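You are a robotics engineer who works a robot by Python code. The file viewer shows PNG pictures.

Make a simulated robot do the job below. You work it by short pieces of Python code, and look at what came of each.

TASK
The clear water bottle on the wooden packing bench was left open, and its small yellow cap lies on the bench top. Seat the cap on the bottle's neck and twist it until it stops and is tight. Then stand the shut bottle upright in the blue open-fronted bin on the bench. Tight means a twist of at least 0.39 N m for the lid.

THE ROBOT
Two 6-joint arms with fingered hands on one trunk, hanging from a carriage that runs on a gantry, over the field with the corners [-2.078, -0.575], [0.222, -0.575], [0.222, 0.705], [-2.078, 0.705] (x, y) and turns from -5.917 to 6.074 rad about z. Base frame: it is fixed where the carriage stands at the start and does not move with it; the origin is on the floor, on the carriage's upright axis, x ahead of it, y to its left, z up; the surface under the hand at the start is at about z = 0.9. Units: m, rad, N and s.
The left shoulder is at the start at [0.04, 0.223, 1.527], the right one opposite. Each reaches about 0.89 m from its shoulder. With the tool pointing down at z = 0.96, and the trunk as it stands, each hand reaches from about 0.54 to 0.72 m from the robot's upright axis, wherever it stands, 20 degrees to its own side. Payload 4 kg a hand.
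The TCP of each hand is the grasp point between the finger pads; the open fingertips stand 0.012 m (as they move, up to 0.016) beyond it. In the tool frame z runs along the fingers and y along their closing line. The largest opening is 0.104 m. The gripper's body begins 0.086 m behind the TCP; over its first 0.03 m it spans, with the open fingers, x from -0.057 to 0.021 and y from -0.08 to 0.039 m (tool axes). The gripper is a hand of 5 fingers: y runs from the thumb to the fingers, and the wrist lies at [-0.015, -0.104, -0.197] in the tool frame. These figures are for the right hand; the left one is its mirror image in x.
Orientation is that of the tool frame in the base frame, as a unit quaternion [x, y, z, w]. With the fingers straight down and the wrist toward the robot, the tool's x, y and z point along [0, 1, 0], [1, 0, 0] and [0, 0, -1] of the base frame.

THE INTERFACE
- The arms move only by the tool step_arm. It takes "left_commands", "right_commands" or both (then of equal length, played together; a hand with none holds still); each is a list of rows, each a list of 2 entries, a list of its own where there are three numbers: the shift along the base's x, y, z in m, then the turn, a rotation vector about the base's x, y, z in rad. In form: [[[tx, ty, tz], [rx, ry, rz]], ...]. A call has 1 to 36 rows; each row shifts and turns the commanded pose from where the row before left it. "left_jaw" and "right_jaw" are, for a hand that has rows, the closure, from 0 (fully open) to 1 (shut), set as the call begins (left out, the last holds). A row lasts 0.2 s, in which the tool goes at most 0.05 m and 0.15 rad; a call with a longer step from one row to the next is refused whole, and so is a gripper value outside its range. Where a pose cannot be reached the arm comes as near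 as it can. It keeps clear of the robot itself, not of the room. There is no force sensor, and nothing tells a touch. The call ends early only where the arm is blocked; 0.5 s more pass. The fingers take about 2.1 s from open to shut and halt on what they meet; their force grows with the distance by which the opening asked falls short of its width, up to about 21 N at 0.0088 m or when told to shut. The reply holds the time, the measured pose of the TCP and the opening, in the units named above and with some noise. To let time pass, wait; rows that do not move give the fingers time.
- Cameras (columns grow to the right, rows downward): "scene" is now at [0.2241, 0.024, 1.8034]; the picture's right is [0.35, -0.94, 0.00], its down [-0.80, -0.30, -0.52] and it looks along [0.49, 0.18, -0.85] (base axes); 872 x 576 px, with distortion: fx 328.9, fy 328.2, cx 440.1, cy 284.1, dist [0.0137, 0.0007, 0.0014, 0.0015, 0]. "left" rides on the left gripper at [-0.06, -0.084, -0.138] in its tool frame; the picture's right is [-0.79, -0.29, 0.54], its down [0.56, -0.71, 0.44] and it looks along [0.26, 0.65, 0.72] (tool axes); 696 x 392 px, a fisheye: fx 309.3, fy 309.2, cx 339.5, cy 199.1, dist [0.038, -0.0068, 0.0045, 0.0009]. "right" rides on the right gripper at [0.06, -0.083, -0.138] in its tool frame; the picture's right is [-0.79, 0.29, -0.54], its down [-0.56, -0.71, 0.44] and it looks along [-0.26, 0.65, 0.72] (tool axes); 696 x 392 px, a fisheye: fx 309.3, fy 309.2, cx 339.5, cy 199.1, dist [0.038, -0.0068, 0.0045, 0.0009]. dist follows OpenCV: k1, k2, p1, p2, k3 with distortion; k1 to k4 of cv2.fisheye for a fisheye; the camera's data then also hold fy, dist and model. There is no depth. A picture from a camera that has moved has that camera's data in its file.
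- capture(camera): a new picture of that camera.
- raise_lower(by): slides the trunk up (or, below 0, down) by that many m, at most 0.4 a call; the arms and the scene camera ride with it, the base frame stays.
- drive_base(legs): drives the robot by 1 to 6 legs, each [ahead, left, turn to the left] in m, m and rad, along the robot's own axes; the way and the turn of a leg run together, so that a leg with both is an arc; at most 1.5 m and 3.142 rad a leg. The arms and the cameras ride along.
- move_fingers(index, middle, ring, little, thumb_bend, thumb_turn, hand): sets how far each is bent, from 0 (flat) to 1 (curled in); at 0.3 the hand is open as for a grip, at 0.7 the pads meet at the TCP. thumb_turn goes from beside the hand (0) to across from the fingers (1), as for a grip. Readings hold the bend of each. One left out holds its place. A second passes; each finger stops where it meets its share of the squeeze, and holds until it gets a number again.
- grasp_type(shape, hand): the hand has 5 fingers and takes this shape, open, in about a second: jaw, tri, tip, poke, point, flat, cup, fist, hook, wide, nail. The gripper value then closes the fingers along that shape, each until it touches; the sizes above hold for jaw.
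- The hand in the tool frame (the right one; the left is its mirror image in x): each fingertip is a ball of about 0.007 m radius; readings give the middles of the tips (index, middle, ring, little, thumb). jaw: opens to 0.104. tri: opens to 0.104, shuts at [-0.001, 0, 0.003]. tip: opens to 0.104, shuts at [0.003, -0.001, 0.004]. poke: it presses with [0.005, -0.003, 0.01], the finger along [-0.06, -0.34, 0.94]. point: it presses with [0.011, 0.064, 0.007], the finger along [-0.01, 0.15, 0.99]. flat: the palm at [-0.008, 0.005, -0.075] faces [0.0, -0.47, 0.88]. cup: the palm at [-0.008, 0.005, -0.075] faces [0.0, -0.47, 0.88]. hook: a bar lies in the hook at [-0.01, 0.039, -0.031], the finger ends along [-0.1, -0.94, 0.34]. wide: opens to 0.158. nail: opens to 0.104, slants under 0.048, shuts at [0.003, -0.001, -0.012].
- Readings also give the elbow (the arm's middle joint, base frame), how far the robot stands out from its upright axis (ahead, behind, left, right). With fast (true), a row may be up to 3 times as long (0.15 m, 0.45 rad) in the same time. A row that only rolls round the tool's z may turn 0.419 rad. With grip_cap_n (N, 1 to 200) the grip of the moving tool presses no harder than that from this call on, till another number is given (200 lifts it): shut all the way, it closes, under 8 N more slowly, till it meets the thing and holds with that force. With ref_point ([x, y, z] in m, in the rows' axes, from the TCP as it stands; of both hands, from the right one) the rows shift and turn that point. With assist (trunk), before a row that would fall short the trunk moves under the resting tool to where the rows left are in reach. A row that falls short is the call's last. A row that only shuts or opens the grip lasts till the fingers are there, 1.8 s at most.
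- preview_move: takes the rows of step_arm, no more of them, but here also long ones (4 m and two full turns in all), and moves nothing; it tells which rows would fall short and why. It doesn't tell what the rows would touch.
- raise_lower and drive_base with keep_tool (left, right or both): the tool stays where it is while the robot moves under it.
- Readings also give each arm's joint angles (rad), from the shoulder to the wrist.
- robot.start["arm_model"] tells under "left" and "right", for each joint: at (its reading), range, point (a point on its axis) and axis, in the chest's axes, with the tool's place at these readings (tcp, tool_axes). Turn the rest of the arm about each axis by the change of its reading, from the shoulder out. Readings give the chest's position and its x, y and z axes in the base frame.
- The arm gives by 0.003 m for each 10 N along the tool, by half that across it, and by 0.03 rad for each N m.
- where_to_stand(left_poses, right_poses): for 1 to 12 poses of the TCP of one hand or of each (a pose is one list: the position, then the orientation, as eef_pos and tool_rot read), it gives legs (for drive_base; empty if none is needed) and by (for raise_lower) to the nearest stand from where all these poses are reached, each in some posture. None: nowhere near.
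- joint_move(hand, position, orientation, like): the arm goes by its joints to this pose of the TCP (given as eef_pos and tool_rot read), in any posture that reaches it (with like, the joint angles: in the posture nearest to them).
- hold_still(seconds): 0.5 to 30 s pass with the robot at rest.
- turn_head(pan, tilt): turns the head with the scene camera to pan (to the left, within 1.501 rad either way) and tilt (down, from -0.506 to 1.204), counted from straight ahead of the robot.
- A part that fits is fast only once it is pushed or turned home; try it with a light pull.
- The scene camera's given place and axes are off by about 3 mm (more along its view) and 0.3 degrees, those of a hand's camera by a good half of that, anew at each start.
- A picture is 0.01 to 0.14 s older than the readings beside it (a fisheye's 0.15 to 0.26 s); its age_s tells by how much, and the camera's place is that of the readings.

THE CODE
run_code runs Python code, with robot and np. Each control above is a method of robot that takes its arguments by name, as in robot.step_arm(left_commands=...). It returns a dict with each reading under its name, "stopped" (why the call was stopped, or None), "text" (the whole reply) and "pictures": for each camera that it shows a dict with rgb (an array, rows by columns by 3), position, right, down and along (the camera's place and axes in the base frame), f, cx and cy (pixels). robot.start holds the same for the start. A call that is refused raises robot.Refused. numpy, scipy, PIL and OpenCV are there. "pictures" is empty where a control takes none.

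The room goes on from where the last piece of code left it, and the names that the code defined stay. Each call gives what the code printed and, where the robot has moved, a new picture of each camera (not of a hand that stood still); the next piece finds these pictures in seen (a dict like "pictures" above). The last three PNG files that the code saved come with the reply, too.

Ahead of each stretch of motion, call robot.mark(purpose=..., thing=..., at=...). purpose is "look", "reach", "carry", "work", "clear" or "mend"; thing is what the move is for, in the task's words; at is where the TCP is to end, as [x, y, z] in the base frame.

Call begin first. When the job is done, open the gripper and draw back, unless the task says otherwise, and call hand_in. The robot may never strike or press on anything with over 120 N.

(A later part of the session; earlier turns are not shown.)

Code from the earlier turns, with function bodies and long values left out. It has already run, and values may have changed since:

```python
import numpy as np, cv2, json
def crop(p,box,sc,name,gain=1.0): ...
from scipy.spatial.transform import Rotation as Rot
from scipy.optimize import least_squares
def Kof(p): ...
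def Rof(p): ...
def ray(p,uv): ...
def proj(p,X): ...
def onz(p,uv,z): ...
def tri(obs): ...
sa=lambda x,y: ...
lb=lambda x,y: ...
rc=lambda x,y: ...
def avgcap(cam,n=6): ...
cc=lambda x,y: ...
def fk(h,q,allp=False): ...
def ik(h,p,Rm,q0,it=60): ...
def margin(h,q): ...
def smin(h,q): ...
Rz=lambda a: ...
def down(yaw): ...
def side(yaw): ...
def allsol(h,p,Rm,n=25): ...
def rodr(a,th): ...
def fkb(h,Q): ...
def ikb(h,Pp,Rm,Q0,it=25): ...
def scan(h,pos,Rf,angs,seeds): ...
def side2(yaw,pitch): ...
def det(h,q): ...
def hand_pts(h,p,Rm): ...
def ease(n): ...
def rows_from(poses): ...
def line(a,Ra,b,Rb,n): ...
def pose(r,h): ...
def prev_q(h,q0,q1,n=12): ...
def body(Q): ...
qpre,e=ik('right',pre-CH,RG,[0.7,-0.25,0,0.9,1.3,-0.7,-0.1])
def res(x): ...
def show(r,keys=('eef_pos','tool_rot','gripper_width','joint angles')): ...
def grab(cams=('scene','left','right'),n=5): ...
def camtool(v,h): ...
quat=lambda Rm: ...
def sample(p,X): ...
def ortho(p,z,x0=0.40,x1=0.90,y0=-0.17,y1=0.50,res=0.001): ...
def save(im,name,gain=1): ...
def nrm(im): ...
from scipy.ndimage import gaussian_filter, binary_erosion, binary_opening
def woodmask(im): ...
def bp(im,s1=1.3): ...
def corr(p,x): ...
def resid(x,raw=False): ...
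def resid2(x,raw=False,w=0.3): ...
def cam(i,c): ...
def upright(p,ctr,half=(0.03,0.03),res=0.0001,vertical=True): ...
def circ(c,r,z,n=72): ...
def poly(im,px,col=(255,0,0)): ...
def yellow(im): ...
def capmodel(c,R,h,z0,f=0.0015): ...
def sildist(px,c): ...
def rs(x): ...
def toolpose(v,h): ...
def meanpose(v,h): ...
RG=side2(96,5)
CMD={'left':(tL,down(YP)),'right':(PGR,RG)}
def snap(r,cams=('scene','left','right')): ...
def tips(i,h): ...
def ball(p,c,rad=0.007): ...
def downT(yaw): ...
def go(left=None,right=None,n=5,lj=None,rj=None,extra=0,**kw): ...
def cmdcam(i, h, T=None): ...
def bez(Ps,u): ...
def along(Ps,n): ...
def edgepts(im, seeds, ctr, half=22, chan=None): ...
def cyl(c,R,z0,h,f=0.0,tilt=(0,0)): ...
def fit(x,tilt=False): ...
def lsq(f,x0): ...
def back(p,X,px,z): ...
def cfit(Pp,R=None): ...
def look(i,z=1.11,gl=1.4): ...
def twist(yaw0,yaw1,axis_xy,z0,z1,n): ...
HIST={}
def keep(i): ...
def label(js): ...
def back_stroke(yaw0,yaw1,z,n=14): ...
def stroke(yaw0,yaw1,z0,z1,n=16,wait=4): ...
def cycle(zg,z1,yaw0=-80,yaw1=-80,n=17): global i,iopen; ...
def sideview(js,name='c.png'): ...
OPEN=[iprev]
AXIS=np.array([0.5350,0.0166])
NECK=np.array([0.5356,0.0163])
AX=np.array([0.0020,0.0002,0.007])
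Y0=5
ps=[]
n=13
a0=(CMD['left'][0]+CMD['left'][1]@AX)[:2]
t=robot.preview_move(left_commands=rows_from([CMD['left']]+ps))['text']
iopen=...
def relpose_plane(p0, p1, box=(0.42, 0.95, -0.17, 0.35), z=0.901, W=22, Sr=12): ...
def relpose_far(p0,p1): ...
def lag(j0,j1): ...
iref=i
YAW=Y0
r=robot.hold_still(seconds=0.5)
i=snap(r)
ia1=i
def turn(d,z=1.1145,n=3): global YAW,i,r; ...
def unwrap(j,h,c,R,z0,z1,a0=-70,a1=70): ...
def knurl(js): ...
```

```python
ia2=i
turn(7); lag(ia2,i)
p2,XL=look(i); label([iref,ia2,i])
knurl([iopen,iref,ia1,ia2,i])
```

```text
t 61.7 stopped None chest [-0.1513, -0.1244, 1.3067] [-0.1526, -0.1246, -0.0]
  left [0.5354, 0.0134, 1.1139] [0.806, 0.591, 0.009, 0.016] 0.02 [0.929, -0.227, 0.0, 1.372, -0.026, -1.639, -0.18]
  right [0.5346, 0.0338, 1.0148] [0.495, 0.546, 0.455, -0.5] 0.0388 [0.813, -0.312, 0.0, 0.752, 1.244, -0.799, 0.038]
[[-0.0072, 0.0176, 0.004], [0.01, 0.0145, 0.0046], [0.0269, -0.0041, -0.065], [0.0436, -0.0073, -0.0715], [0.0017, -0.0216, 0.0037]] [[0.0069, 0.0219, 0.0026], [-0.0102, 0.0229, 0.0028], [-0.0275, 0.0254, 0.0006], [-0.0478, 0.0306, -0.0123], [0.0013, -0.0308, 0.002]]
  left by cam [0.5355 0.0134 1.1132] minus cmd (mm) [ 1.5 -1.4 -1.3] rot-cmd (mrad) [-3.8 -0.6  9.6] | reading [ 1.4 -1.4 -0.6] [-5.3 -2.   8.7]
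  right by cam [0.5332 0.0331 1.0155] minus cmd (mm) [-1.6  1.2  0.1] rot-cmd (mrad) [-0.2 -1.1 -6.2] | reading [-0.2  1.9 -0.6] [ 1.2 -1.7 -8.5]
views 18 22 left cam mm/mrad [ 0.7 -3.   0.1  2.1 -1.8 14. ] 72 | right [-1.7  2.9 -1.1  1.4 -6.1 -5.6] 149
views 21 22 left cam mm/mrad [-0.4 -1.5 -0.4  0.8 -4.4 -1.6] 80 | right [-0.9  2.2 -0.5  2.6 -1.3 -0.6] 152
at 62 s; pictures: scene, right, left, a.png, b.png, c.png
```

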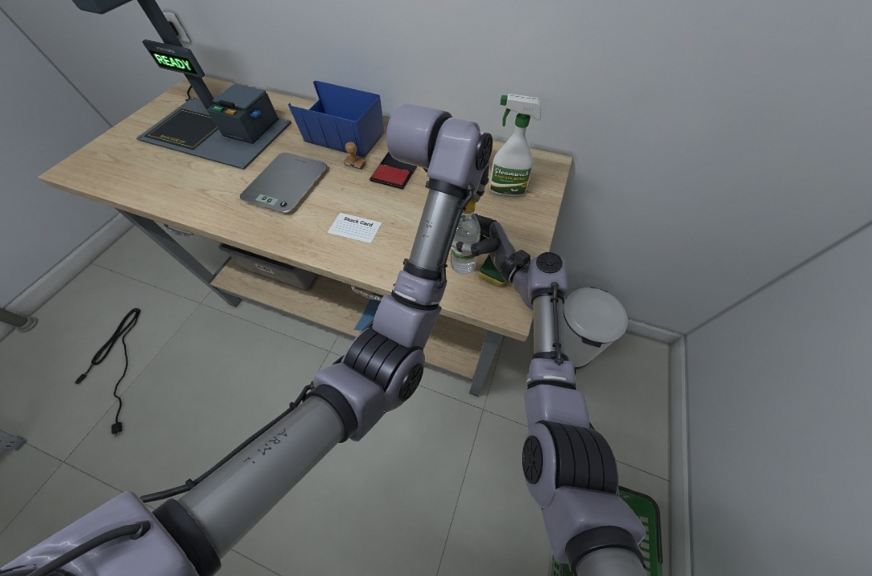

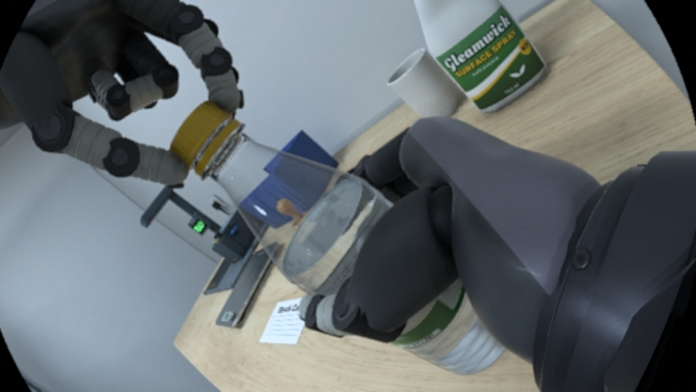

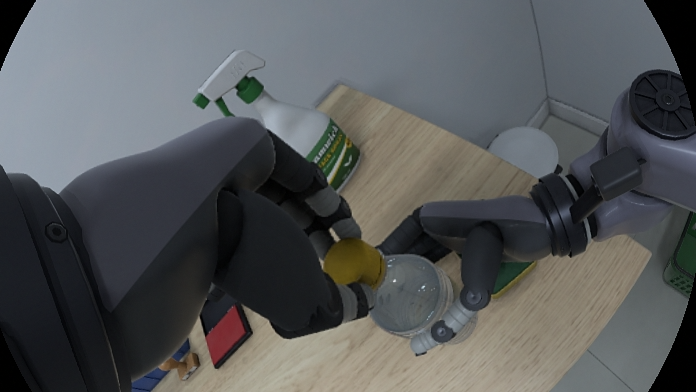

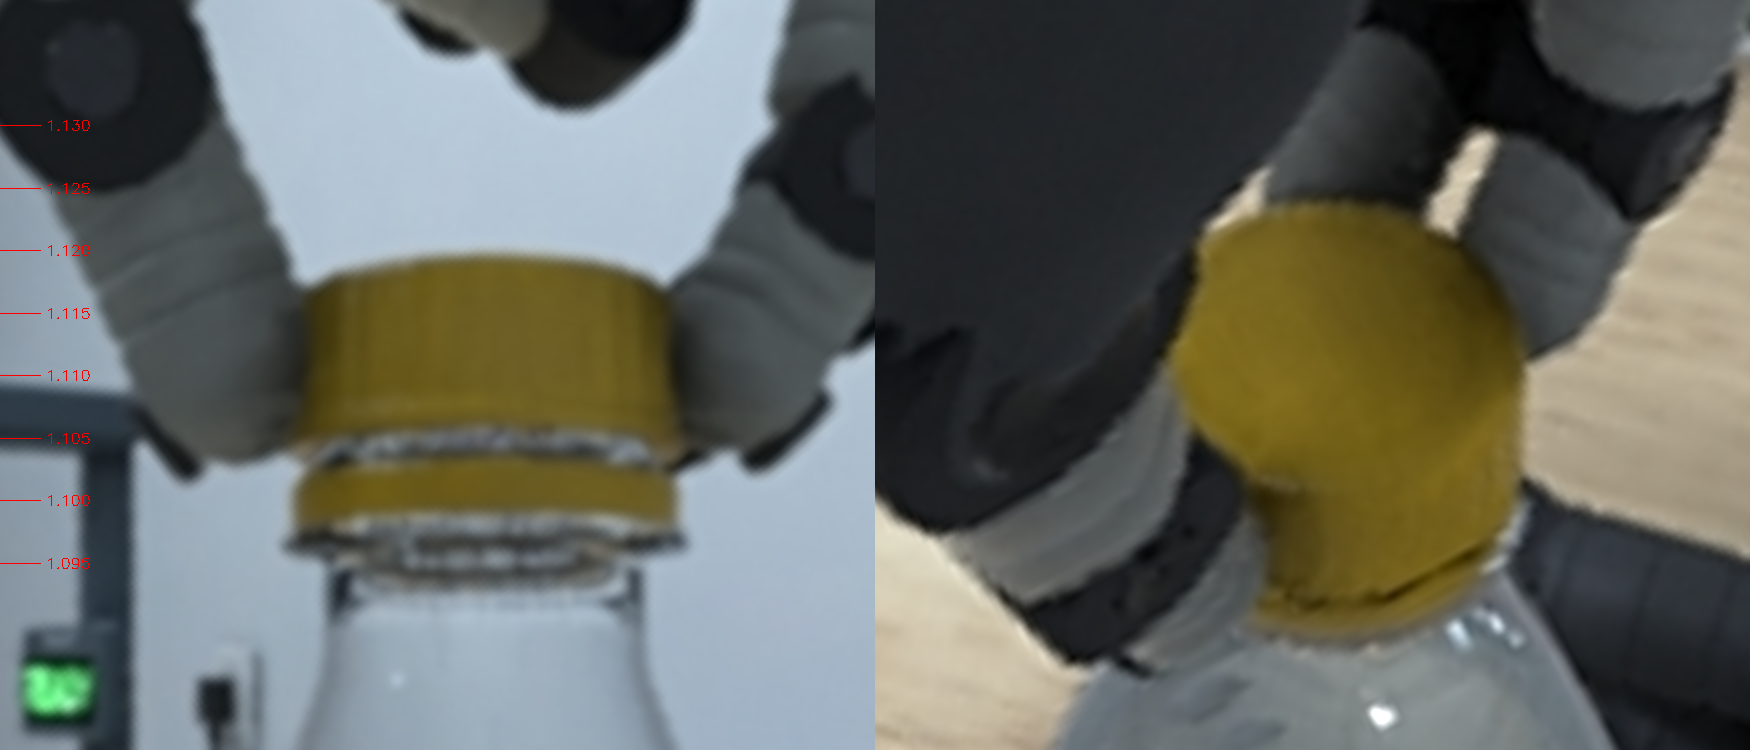

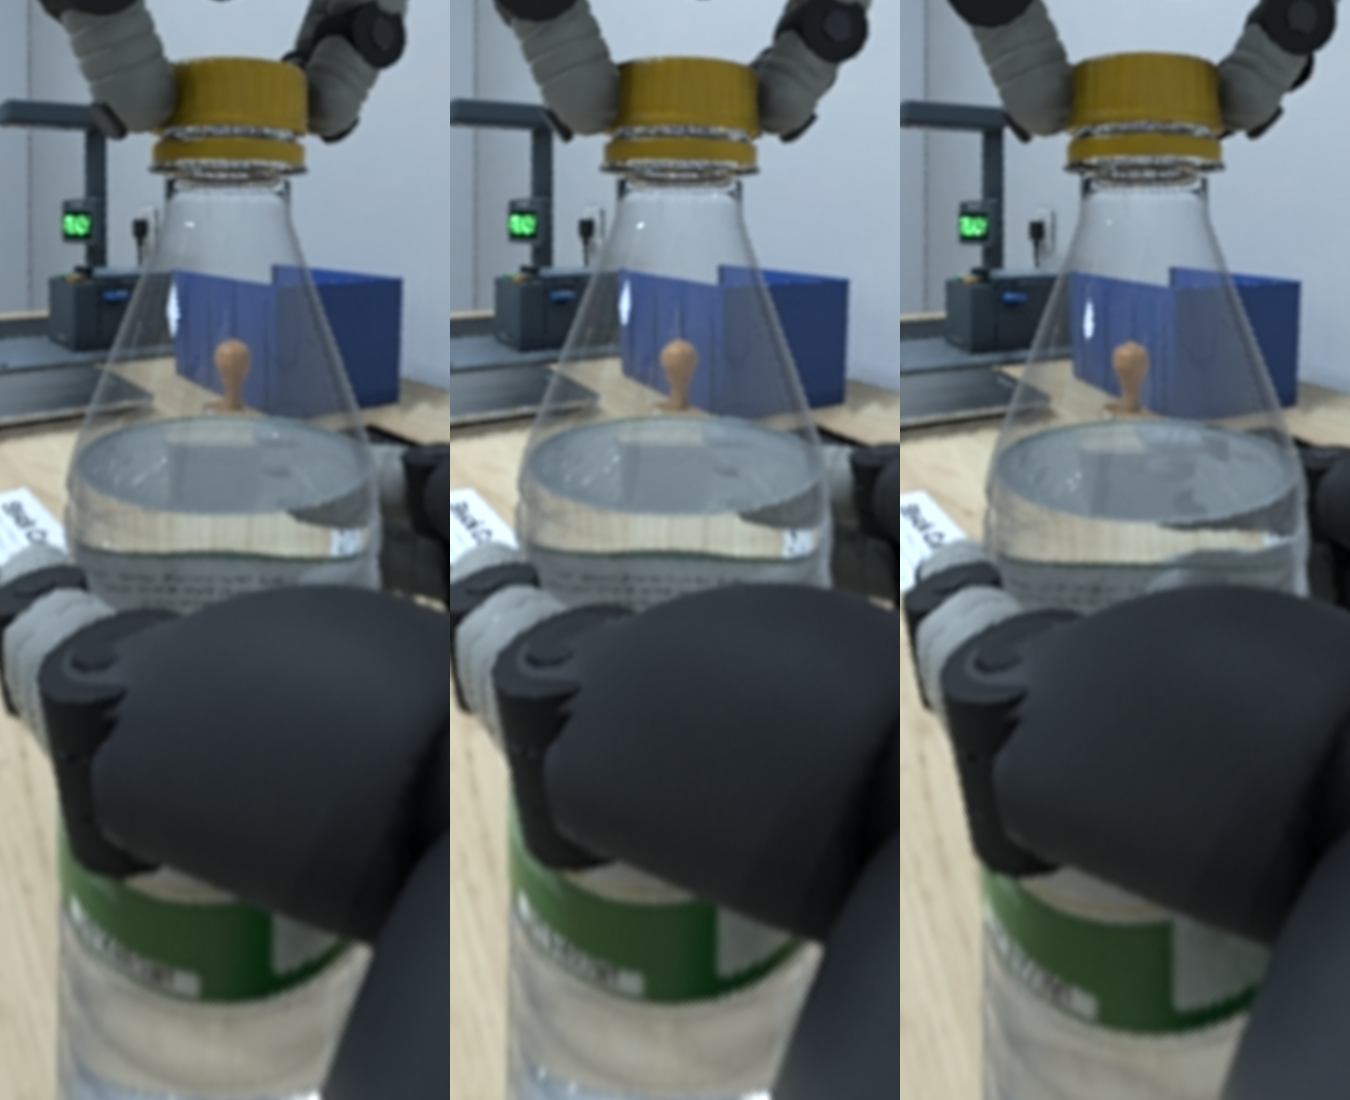

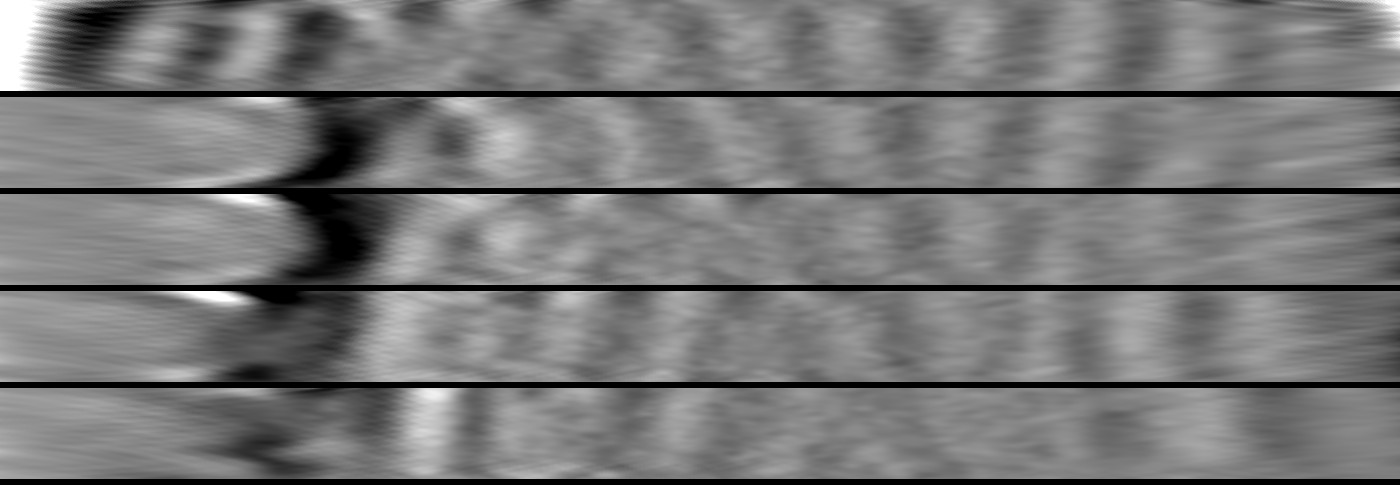

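```python
outs=[]
for j in (16,17,22):
    p=cmdcam(j,'left',HIST[j]['left']); o,X=ortho(p,1.025,0.45,0.62,-0.13,0.08,0.00035); o=np.ascontiguousarray(o*1.7)
    tp=lambda Y:np.stack([(0.08-Y[:,1])/0.00035,(0.62-Y[:,0])/0.00035],1)
    a,Ra=CMD['right']
    for zz,col in((-0.017,(255,0,0)),(-0.04,(0,255,0))): poly(o,tp(circ((a+Ra@[0,-0.002,zz])[:2],0.032,0)),col)
    pl=a+np.array([[0,0.005+0.88*t,-0.075+0.47*t] for t in(-0.03,0.03)])@Ra.T; poly(o,tp(pl),(255,255,0))
    outs.append(o)
save(np.concatenate(outs,1),'a.png')
outs=[]
for j in (16,22):
    p=cam(j,'scene'); im,tp,X=upright(p,np.r_[NECK+[0,-0.03],1.01],(0.1,0.13),0.0003); outs.append(im*1.5)
save(np.concatenate(outs,1),'b.png')
CHn=np.array(r['chest position'])
for dep in (0.017,0.03,0.04):
  for y in (90,92,94,96):
    for pt in (5,10):
        Rm=side2(y,pt); P_=np.r_[AXIS,1.016]+dep*Rm[:,2]
        q,e=ik('right',P_-CHn,Rm,qpre); print(dep,y,pt,q.round(2),'e %.4f sv %.3f body %.3f'%(e,smin('right',q),body(q)[0]))
```

```text
0.017 90 5 [ 0.71 -0.36  0.    0.91  1.1  -0.72  0.15] e 0.0000 sv 0.051 body -0.025
0.017 90 10 [ 0.7  -0.38  0.    0.96  0.94 -0.75  0.23] e 0.0000 sv 0.060 body -0.052
0.017 92 5 [ 0.74 -0.34  0.    0.87  1.15 -0.75  0.12] e 0.0000 sv 0.048 body -0.000
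0.017 92 10 [ 0.73 -0.36  0.    0.92  0.98 -0.77  0.2 ] e 0.0000 sv 0.057 body -0.028
0.017 94 5 [ 0.77 -0.32  0.    0.82  1.19 -0.78  0.08] e 0.0000 sv 0.043 body 0.025
0.017 94 10 [ 0.76 -0.35  0.    0.88  1.03 -0.8   0.17] e 0.0000 sv 0.053 body -0.003
0.017 96 5 [ 0.81 -0.31  0.    0.75  1.25 -0.81  0.04] e 0.0000 sv 0.038 body 0.052
0.017 96 10 [ 0.79 -0.33  0.    0.83  1.08 -0.82  0.13] e 0.0000 sv 0.048 body 0.023
0.03 90 5 [ 0.73 -0.37  0.    0.87  1.12 -0.7   0.12] e 0.0000 sv 0.047 body -0.034
0.03 90 10 [ 0.72 -0.4   0.    0.91  0.95 -0.72  0.21] e 0.0000 sv 0.056 body -0.061
0.03 92 5 [ 0.76 -0.36  0.    0.82  1.16 -0.73  0.09] e 0.0000 sv 0.043 body -0.010
0.03 92 10 [ 0.75 -0.38  0.    0.88  0.99 -0.74  0.18] e 0.0000 sv 0.052 body -0.038
0.03 94 5 [ 0.79 -0.34  0.    0.77  1.21 -0.76  0.05] e 0.0000 sv 0.039 body 0.015
0.03 94 10 [ 0.78 -0.37  0.    0.83  1.04 -0.77  0.14] e 0.0000 sv 0.048 body -0.014
0.03 96 5 [ 0.83 -0.33  0.    0.71  1.26 -0.78  0.01] e 0.0000 sv 0.033 body 0.040
0.03 96 10 [ 0.81 -0.35  0.    0.78  1.09 -0.8   0.1 ] e 0.0000 sv 0.043 body 0.011
0.04 90 5 [ 0.75 -0.38  0.    0.83  1.13 -0.68  0.1 ] e 0.0000 sv 0.043 body -0.040
0.04 90 10 [ 0.74 -0.4   0.    0.87  0.96 -0.69  0.19] e 0.0044 sv 0.052 body -0.062
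0.04 92 5 [ 0.78 -0.37  0.    0.78  1.18 -0.71  0.06] e 0.0000 sv 0.039 body -0.016
0.04 92 10 [ 0.76 -0.39  0.    0.84  1.   -0.72  0.15] e 0.0000 sv 0.048 body -0.044
0.04 94 5 [ 0.81 -0.35  0.    0.73  1.22 -0.74  0.03] e 0.0000 sv 0.035 body 0.009
0.04 94 10 [ 0.79 -0.38  0.    0.79  1.05 -0.75  0.12] e 0.0000 sv 0.044 body -0.021
0.04 96 5 [ 0.85 -0.34  0.    0.66  1.28 -0.76 -0.02] e 0.0000 sv 0.029 body 0.033
0.04 96 10 [ 0.82 -0.36  0.    0.74  1.1  -0.77  0.08] e 0.0000 sv 0.039 body 0.003
at 62 s; pictures: a.png, b.png
```

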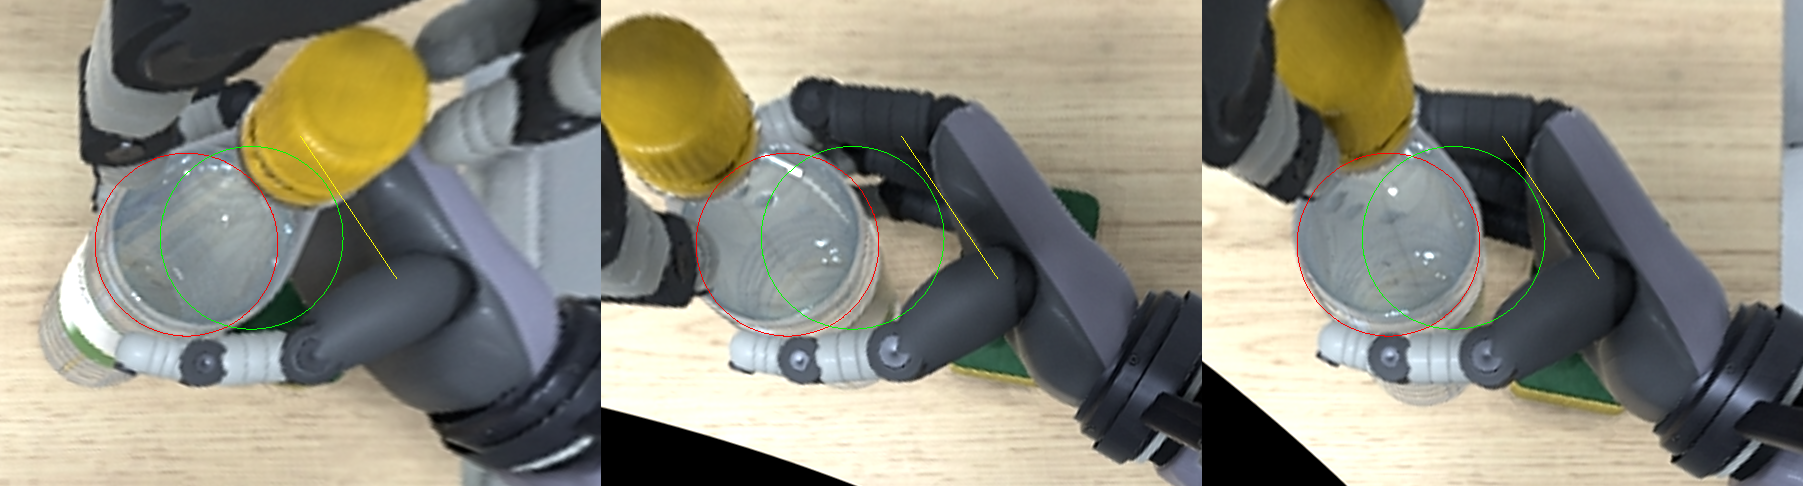

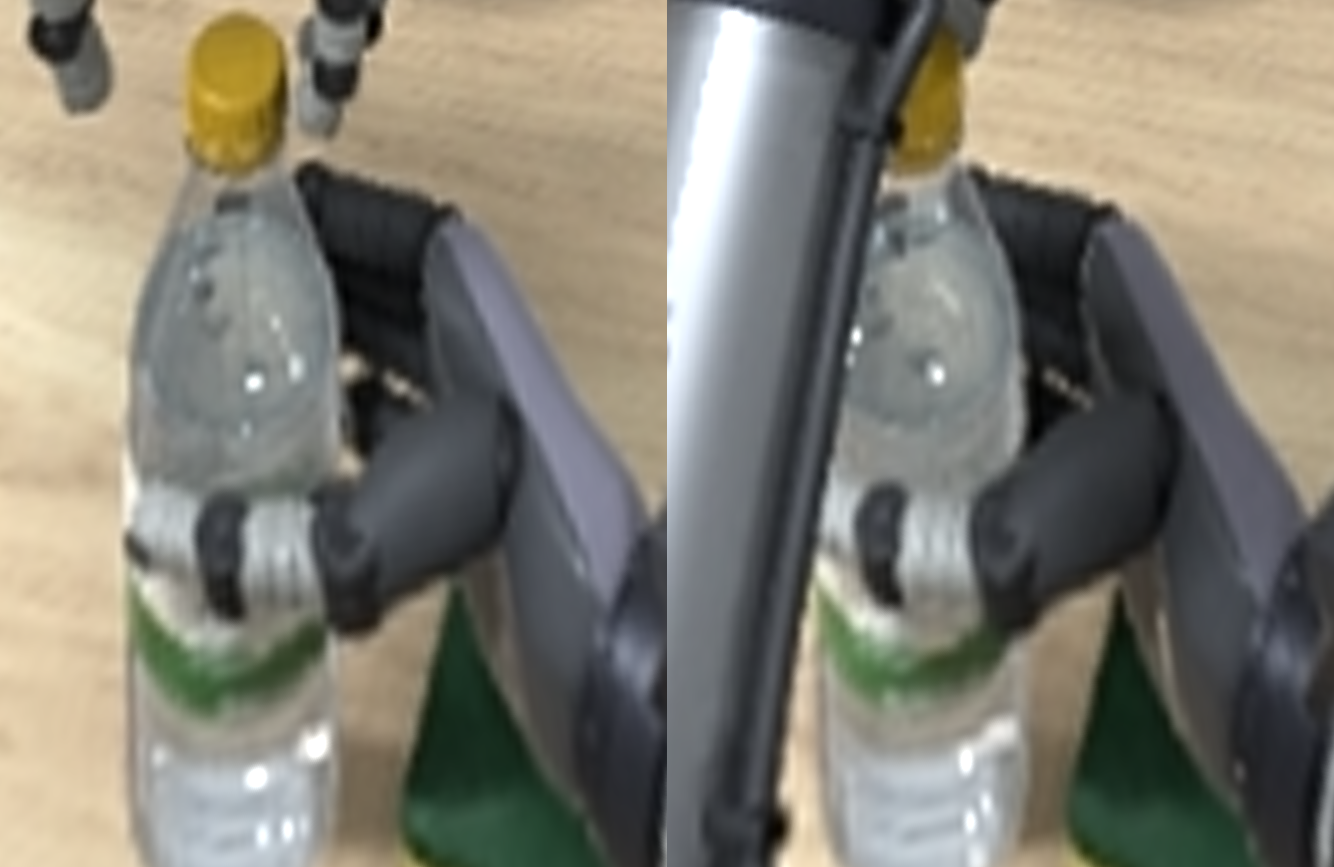

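```python
robot.mark(purpose='mend',thing='water bottle: it rolls between the right fingertips, grip it deeper',at=[0.531,0.048,1.015])
iroll=i
r=go(lj=0.48,rj=0.15,n=5); print(r['left_fingertips'],r['right_fingertips']); i=snap(r); keep(i); lag(iref,i); lag(iroll,i)
p2,XL=look(i); label([iopen,iroll,i])
p=cmdcam(i,'left'); o,X=ortho(p,1.025,0.45,0.62,-0.13,0.08,0.00025); o=np.ascontiguousarray(o*1.7)
tp=lambda Y:np.stack([(0.08-Y[:,1])/0.00025,(0.62-Y[:,0])/0.00025],1)
a,Ra=CMD['right']
for zz,col in((-0.017,(255,0,0)),(-0.04,(0,255,0))): poly(o,tp(circ((a+Ra@[0,-0.002,zz])[:2],0.032,0)),col)
save(o,'c.png')
```

```text
t 64.2 stopped None chest [-0.1515, -0.1246, 1.3067] [-0.1526, -0.1246, -0.0]
  left [0.5346, 0.0138, 1.1132] [0.808, 0.589, 0.01, 0.015] 0.0538 [0.929, -0.223, 0.0, 1.374, -0.021, -1.641, -0.185]
  right [0.5343, 0.0309, 1.0168] [0.494, 0.546, 0.453, -0.503] 0.0873 [0.819, -0.307, 0.0, 0.744, 1.25, -0.808, 0.04]
[[-0.0093, 0.0336, 0.0037], [0.0102, 0.0339, 0.0041], [0.0264, -0.0072, -0.0549], [0.0411, -0.0105, -0.0625], [-0.0003, -0.0351, 0.0041]] [[0.0101, 0.0509, 0.0044], [-0.0104, 0.0513, 0.0038], [-0.0294, 0.0507, 0.0004], [-0.0542, 0.0496, -0.0148], [0.0002, -0.0521, 0.0032]]
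  left by cam [0.5347 0.014  1.1138] minus cmd (mm) [ 0.7 -0.9 -0.7] rot-cmd (mrad) [-0.8 -1.2  3.7] | reading [ 0.6 -1.  -1.3] [-2.4 -2.4  3.1]
  right by cam [0.5344 0.0309 1.0141] minus cmd (mm) [-0.3 -1.  -1.3] rot-cmd (mrad) [ 0.6  4.7 -2.2] | reading [-0.5 -1.   1.4] [ 3.   2.6 -2.7]
views 18 23 left cam mm/mrad [ 0.2 -1.4 -0.1  2.5 -1.7  7.5] 65 | right [-0.4 -0.6 -0.7  2.  -0.7  0.4] 149
views 22 23 left cam mm/mrad [-0.5  1.1 -0.   1.6  0.1 -5.9] 78 | right [ 1.6 -3.6  0.7  0.3  6.3  6.4] 155
at 64 s; pictures: scene, right, left, a.png, b.png, c.png
```

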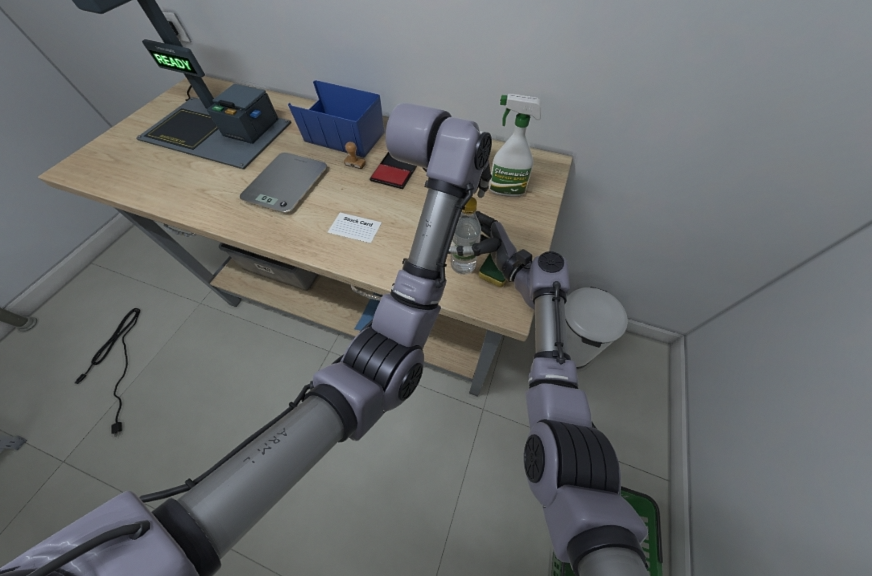

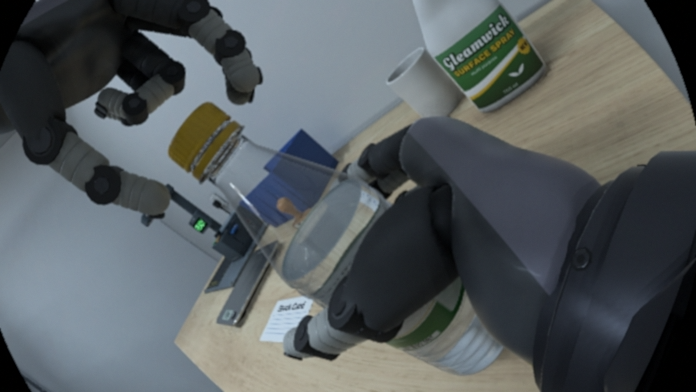

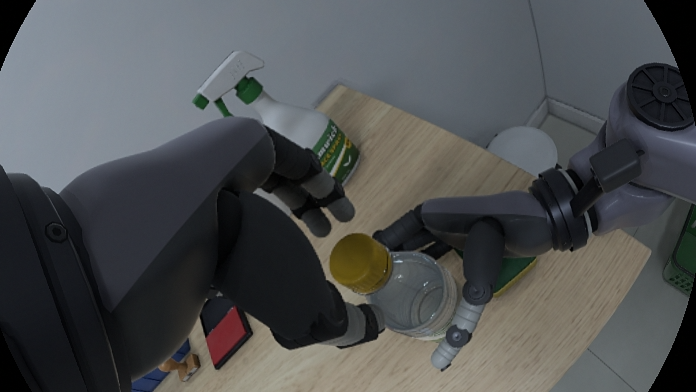

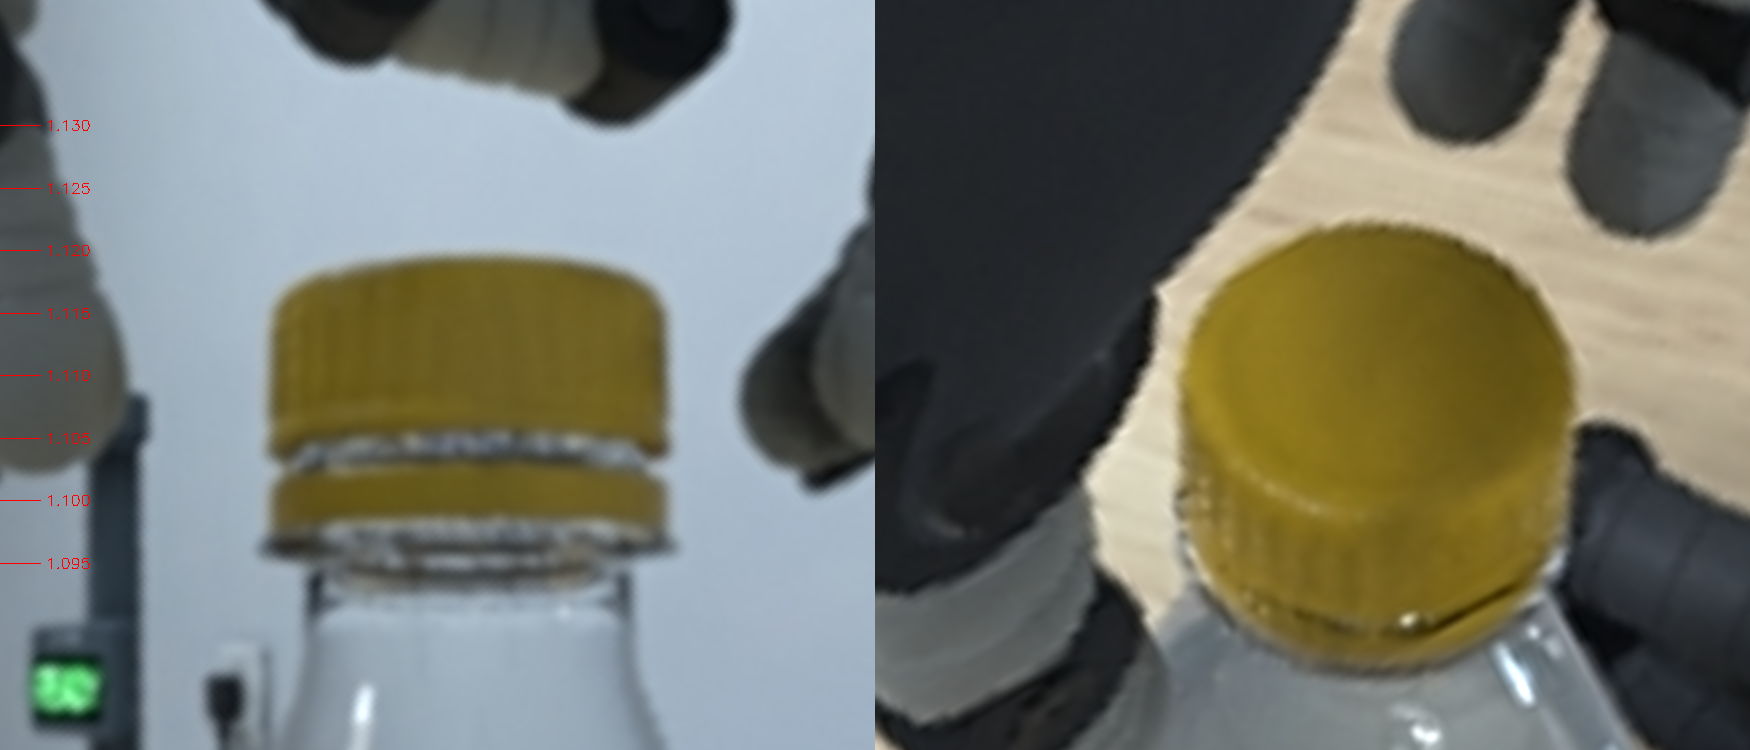

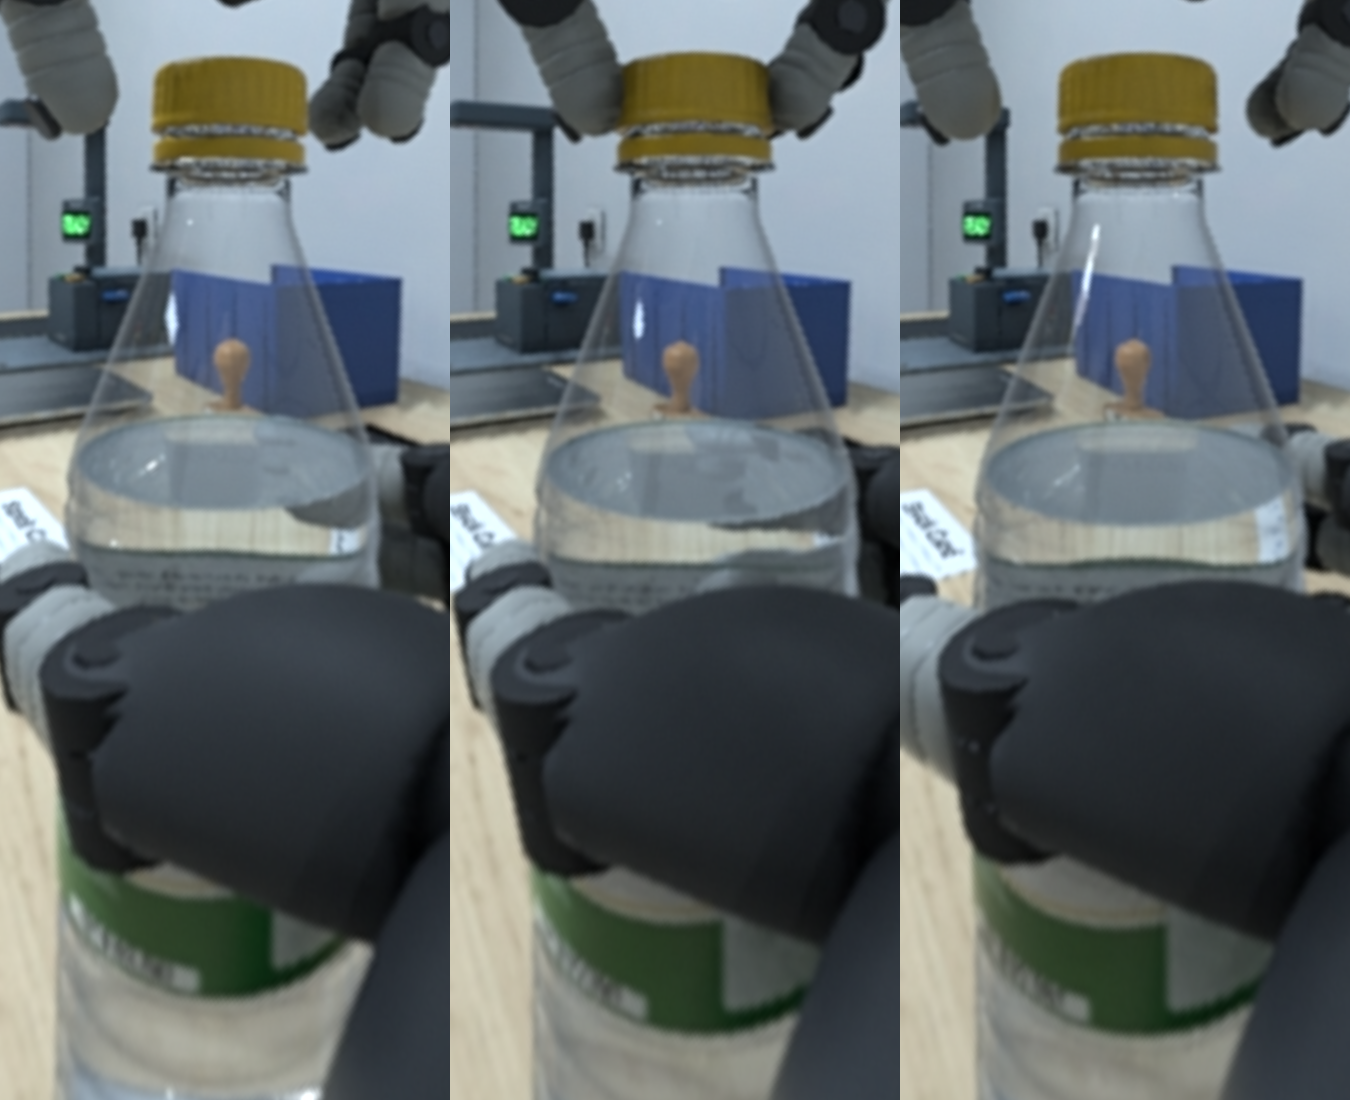

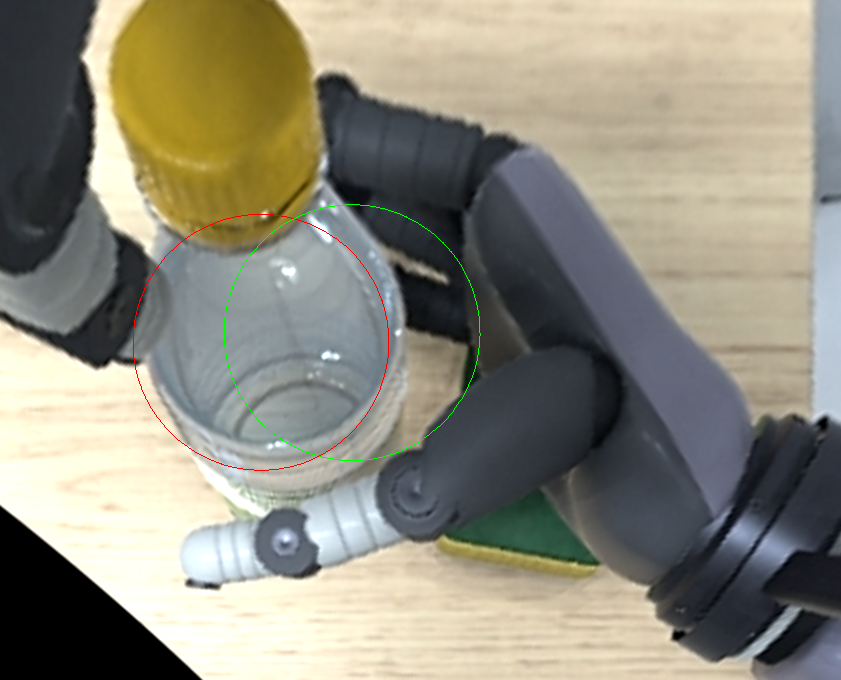

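```python
def findcap(j,h,ctr,zb=1.0969,zt=1.1152,skip=None):
    p=cmdcam(j,h,HIST[j][h]); im,tp,X=upright(p,np.r_[ctr,1.107],(0.035,0.035),0.0001,False)
    y=cv2.GaussianBlur(yellow(im),(0,0),2); m=(y>0.45).astype(np.uint8); m=cv2.morphologyEx(m,cv2.MORPH_CLOSE,np.ones((45,45),np.uint8))
    c=max(cv2.findContours(m,cv2.RETR_EXTERNAL,cv2.CHAIN_APPROX_NONE)[0],key=len)[::10,0].astype(float)
    mod=lambda x:np.r_[cyl(x[:2]/1000,0.0151+x[2]/1000,zb,0.004),cyl(x[:2]/1000,0.0156+x[2]/1000,zb+0.0062,zt-zb-0.0062,0.002)]
    x0=np.r_[np.array(ctr)*1000,0]; f=lambda x:(lambda d:d/np.sqrt(np.sqrt(1+(d/4)**2))**1.5)(sildist(tp(mod(x)),c))
    so=lsq(lambda x:sildist(tp(mod(x)),c),x0); x0=x0+so.x; so=lsq(f,x0); x=x0+so.x
    hl=cv2.convexHull(tp(mod(x)).astype(np.float32))[:,0]; im=im*1.4; poly(im,np.r_[hl,hl[:1]],(0,255,0))
    print(j,h,x.round(2),so.fun.std().round(2)); return x[:2]/1000,im
ims=[]
for j in (iopen,i):
    for h in('left','right'):
        c,im=findcap(j,h,[0.535,0.013]); ims.append(im)
save(cv2.resize(np.concatenate(ims,1),None,fx=0.65,fy=0.65),'a.png')
```

```text
17 left [535.61  16.26  -0.74] 2.1
17 right [536.37  15.97  -1.45] 3.21
23 left [534.18  10.59  -0.62] 2.1
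23 right [535.93  12.08  -1.47] 3.3
at 64 s; pictures: a.png
```

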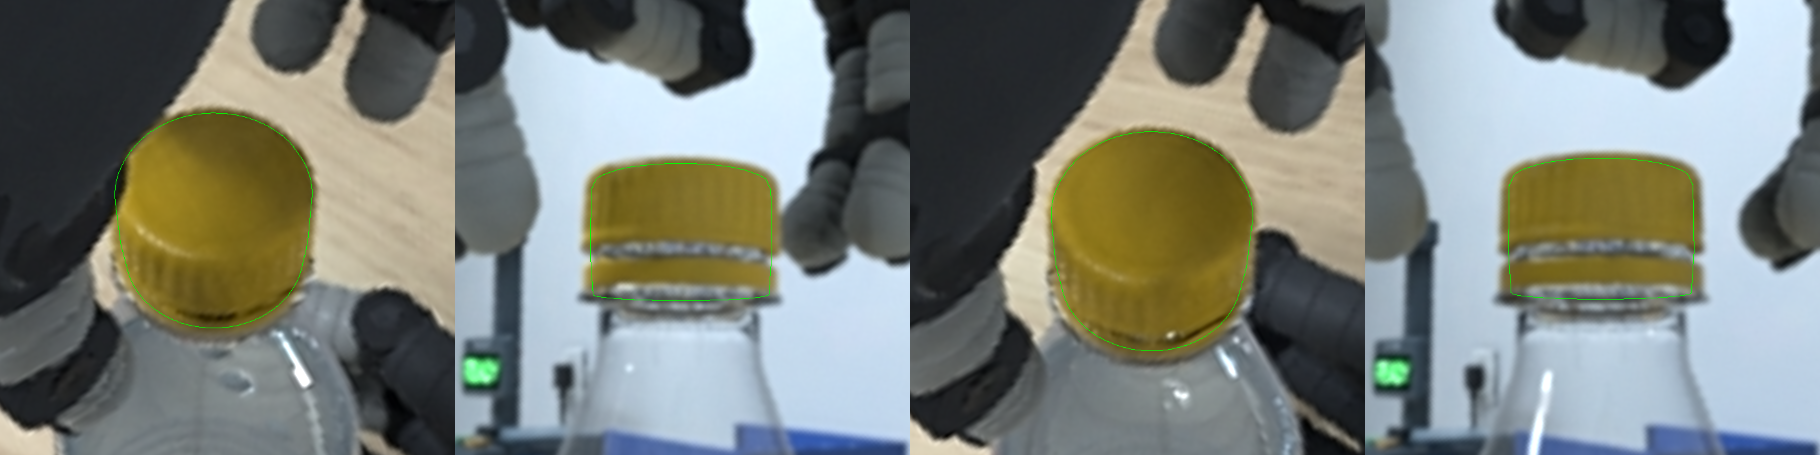

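```python
AXIS=np.array([0.5340,0.0108]); NECK=np.array([0.5345,0.011])
PGR2=np.r_[NECK,1.017]+0.036*RG[:,2]; print(PGR2)
Y0=-5; Rm=downT(Y0); tl=(np.r_[AXIS-(Rm@AX)[:2],1.1149],Rm)
t=robot.preview_move(left_commands=rows_from(line(*CMD['left'],*tl,4)),right_commands=rows_from(line(*CMD['right'],PGR2,RG,4)))['text']; print(t)
if t.startswith('every'):
    r=go(left=tl,right=(PGR2,RG),n=4)
    r=go(rj=1.0,n=8); print(r['right_fingertips'],r['right_bend']); i=snap(r); keep(i)
    p2,XL=look(i); label([i])
    findcap(i,'left',NECK); findcap(i,'right',NECK)
    p=cmdcam(i,'left'); o,X=ortho(p,1.025,0.45,0.62,-0.13,0.08,0.00025); save(o*1.7,'c.png')
```

```text
[0.5308 0.0467 1.0139]
every row is in reach
left fingertips at the last pose, as now bent (base frame): [[0.568, -0.004, 1.111], [0.569, 0.015, 1.111], [0.528, 0.035, 1.169], [0.526, 0.051, 1.176], [0.5, 0.011, 1.11]]
right fingertips at the last pose, as now bent (base frame): [[0.582, 0.057, 1.023], [0.582, 0.055, 1.003], [0.583, 0.049, 0.983], [0.583, 0.032, 0.961], [0.48, 0.044, 1.013]]
t 65.5 stopped None chest [-0.1515, -0.1245, 1.3067] [-0.1526, -0.1246, -0.0]
  left [0.5344, 0.007, 1.1151] [0.738, 0.675, 0.01, 0.012] 0.0538 [0.916, -0.295, 0.0, 1.356, -0.234, -1.602, -0.003]
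  right [0.5313, 0.0468, 1.0144] [0.494, 0.546, 0.453, -0.503] 0.0873 [0.826, -0.33, 0.0, 0.719, 1.248, -0.784, 0.023]
t 69.2 stopped None chest [-0.1514, -0.1246, 1.3067] [-0.1526, -0.1246, -0.0]
  left [0.5346, 0.007, 1.1154] [0.738, 0.674, 0.01, 0.011] 0.0538 [0.916, -0.295, 0.0, 1.356, -0.234, -1.602, -0.005]
  right [0.5312, 0.0468, 1.0144] [0.493, 0.547, 0.453, -0.503] 0.0304 [0.824, -0.33, 0.0, 0.719, 1.251, -0.784, 0.017]
[[0.0077, 0.0199, 0.0016], [-0.0096, 0.008, 0.0022], [-0.0272, 0.0156, -0.0012], [-0.0504, 0.0382, -0.0115], [0.0009, -0.0237, 0.0013]] [0.62, 0.7, 0.64, 0.46, 0.53, 1.0]
  left by cam [0.5331 0.0091 1.1152] minus cmd (mm) [-0.3  0.2  0.3] rot-cmd (mrad) [4.1 1.9 0.3] | reading [ 1.2 -1.8  0.5] [ 0.2  3.2 -3.3]
  right by cam [0.5298 0.0461 1.0159] minus cmd (mm) [-0.9 -0.6  2.1] rot-cmd (mrad) [ 1.  -0.9 -0.5] | reading [0.4 0.1 0.5] [ 3.1  0.7 -0.6]
24 left [536.72  10.26  -0.83] 2.2
24 right [537.52   9.48  -1.68] 3.48
at 69 s; pictures: scene, right, left, a.png, b.png, c.png
```

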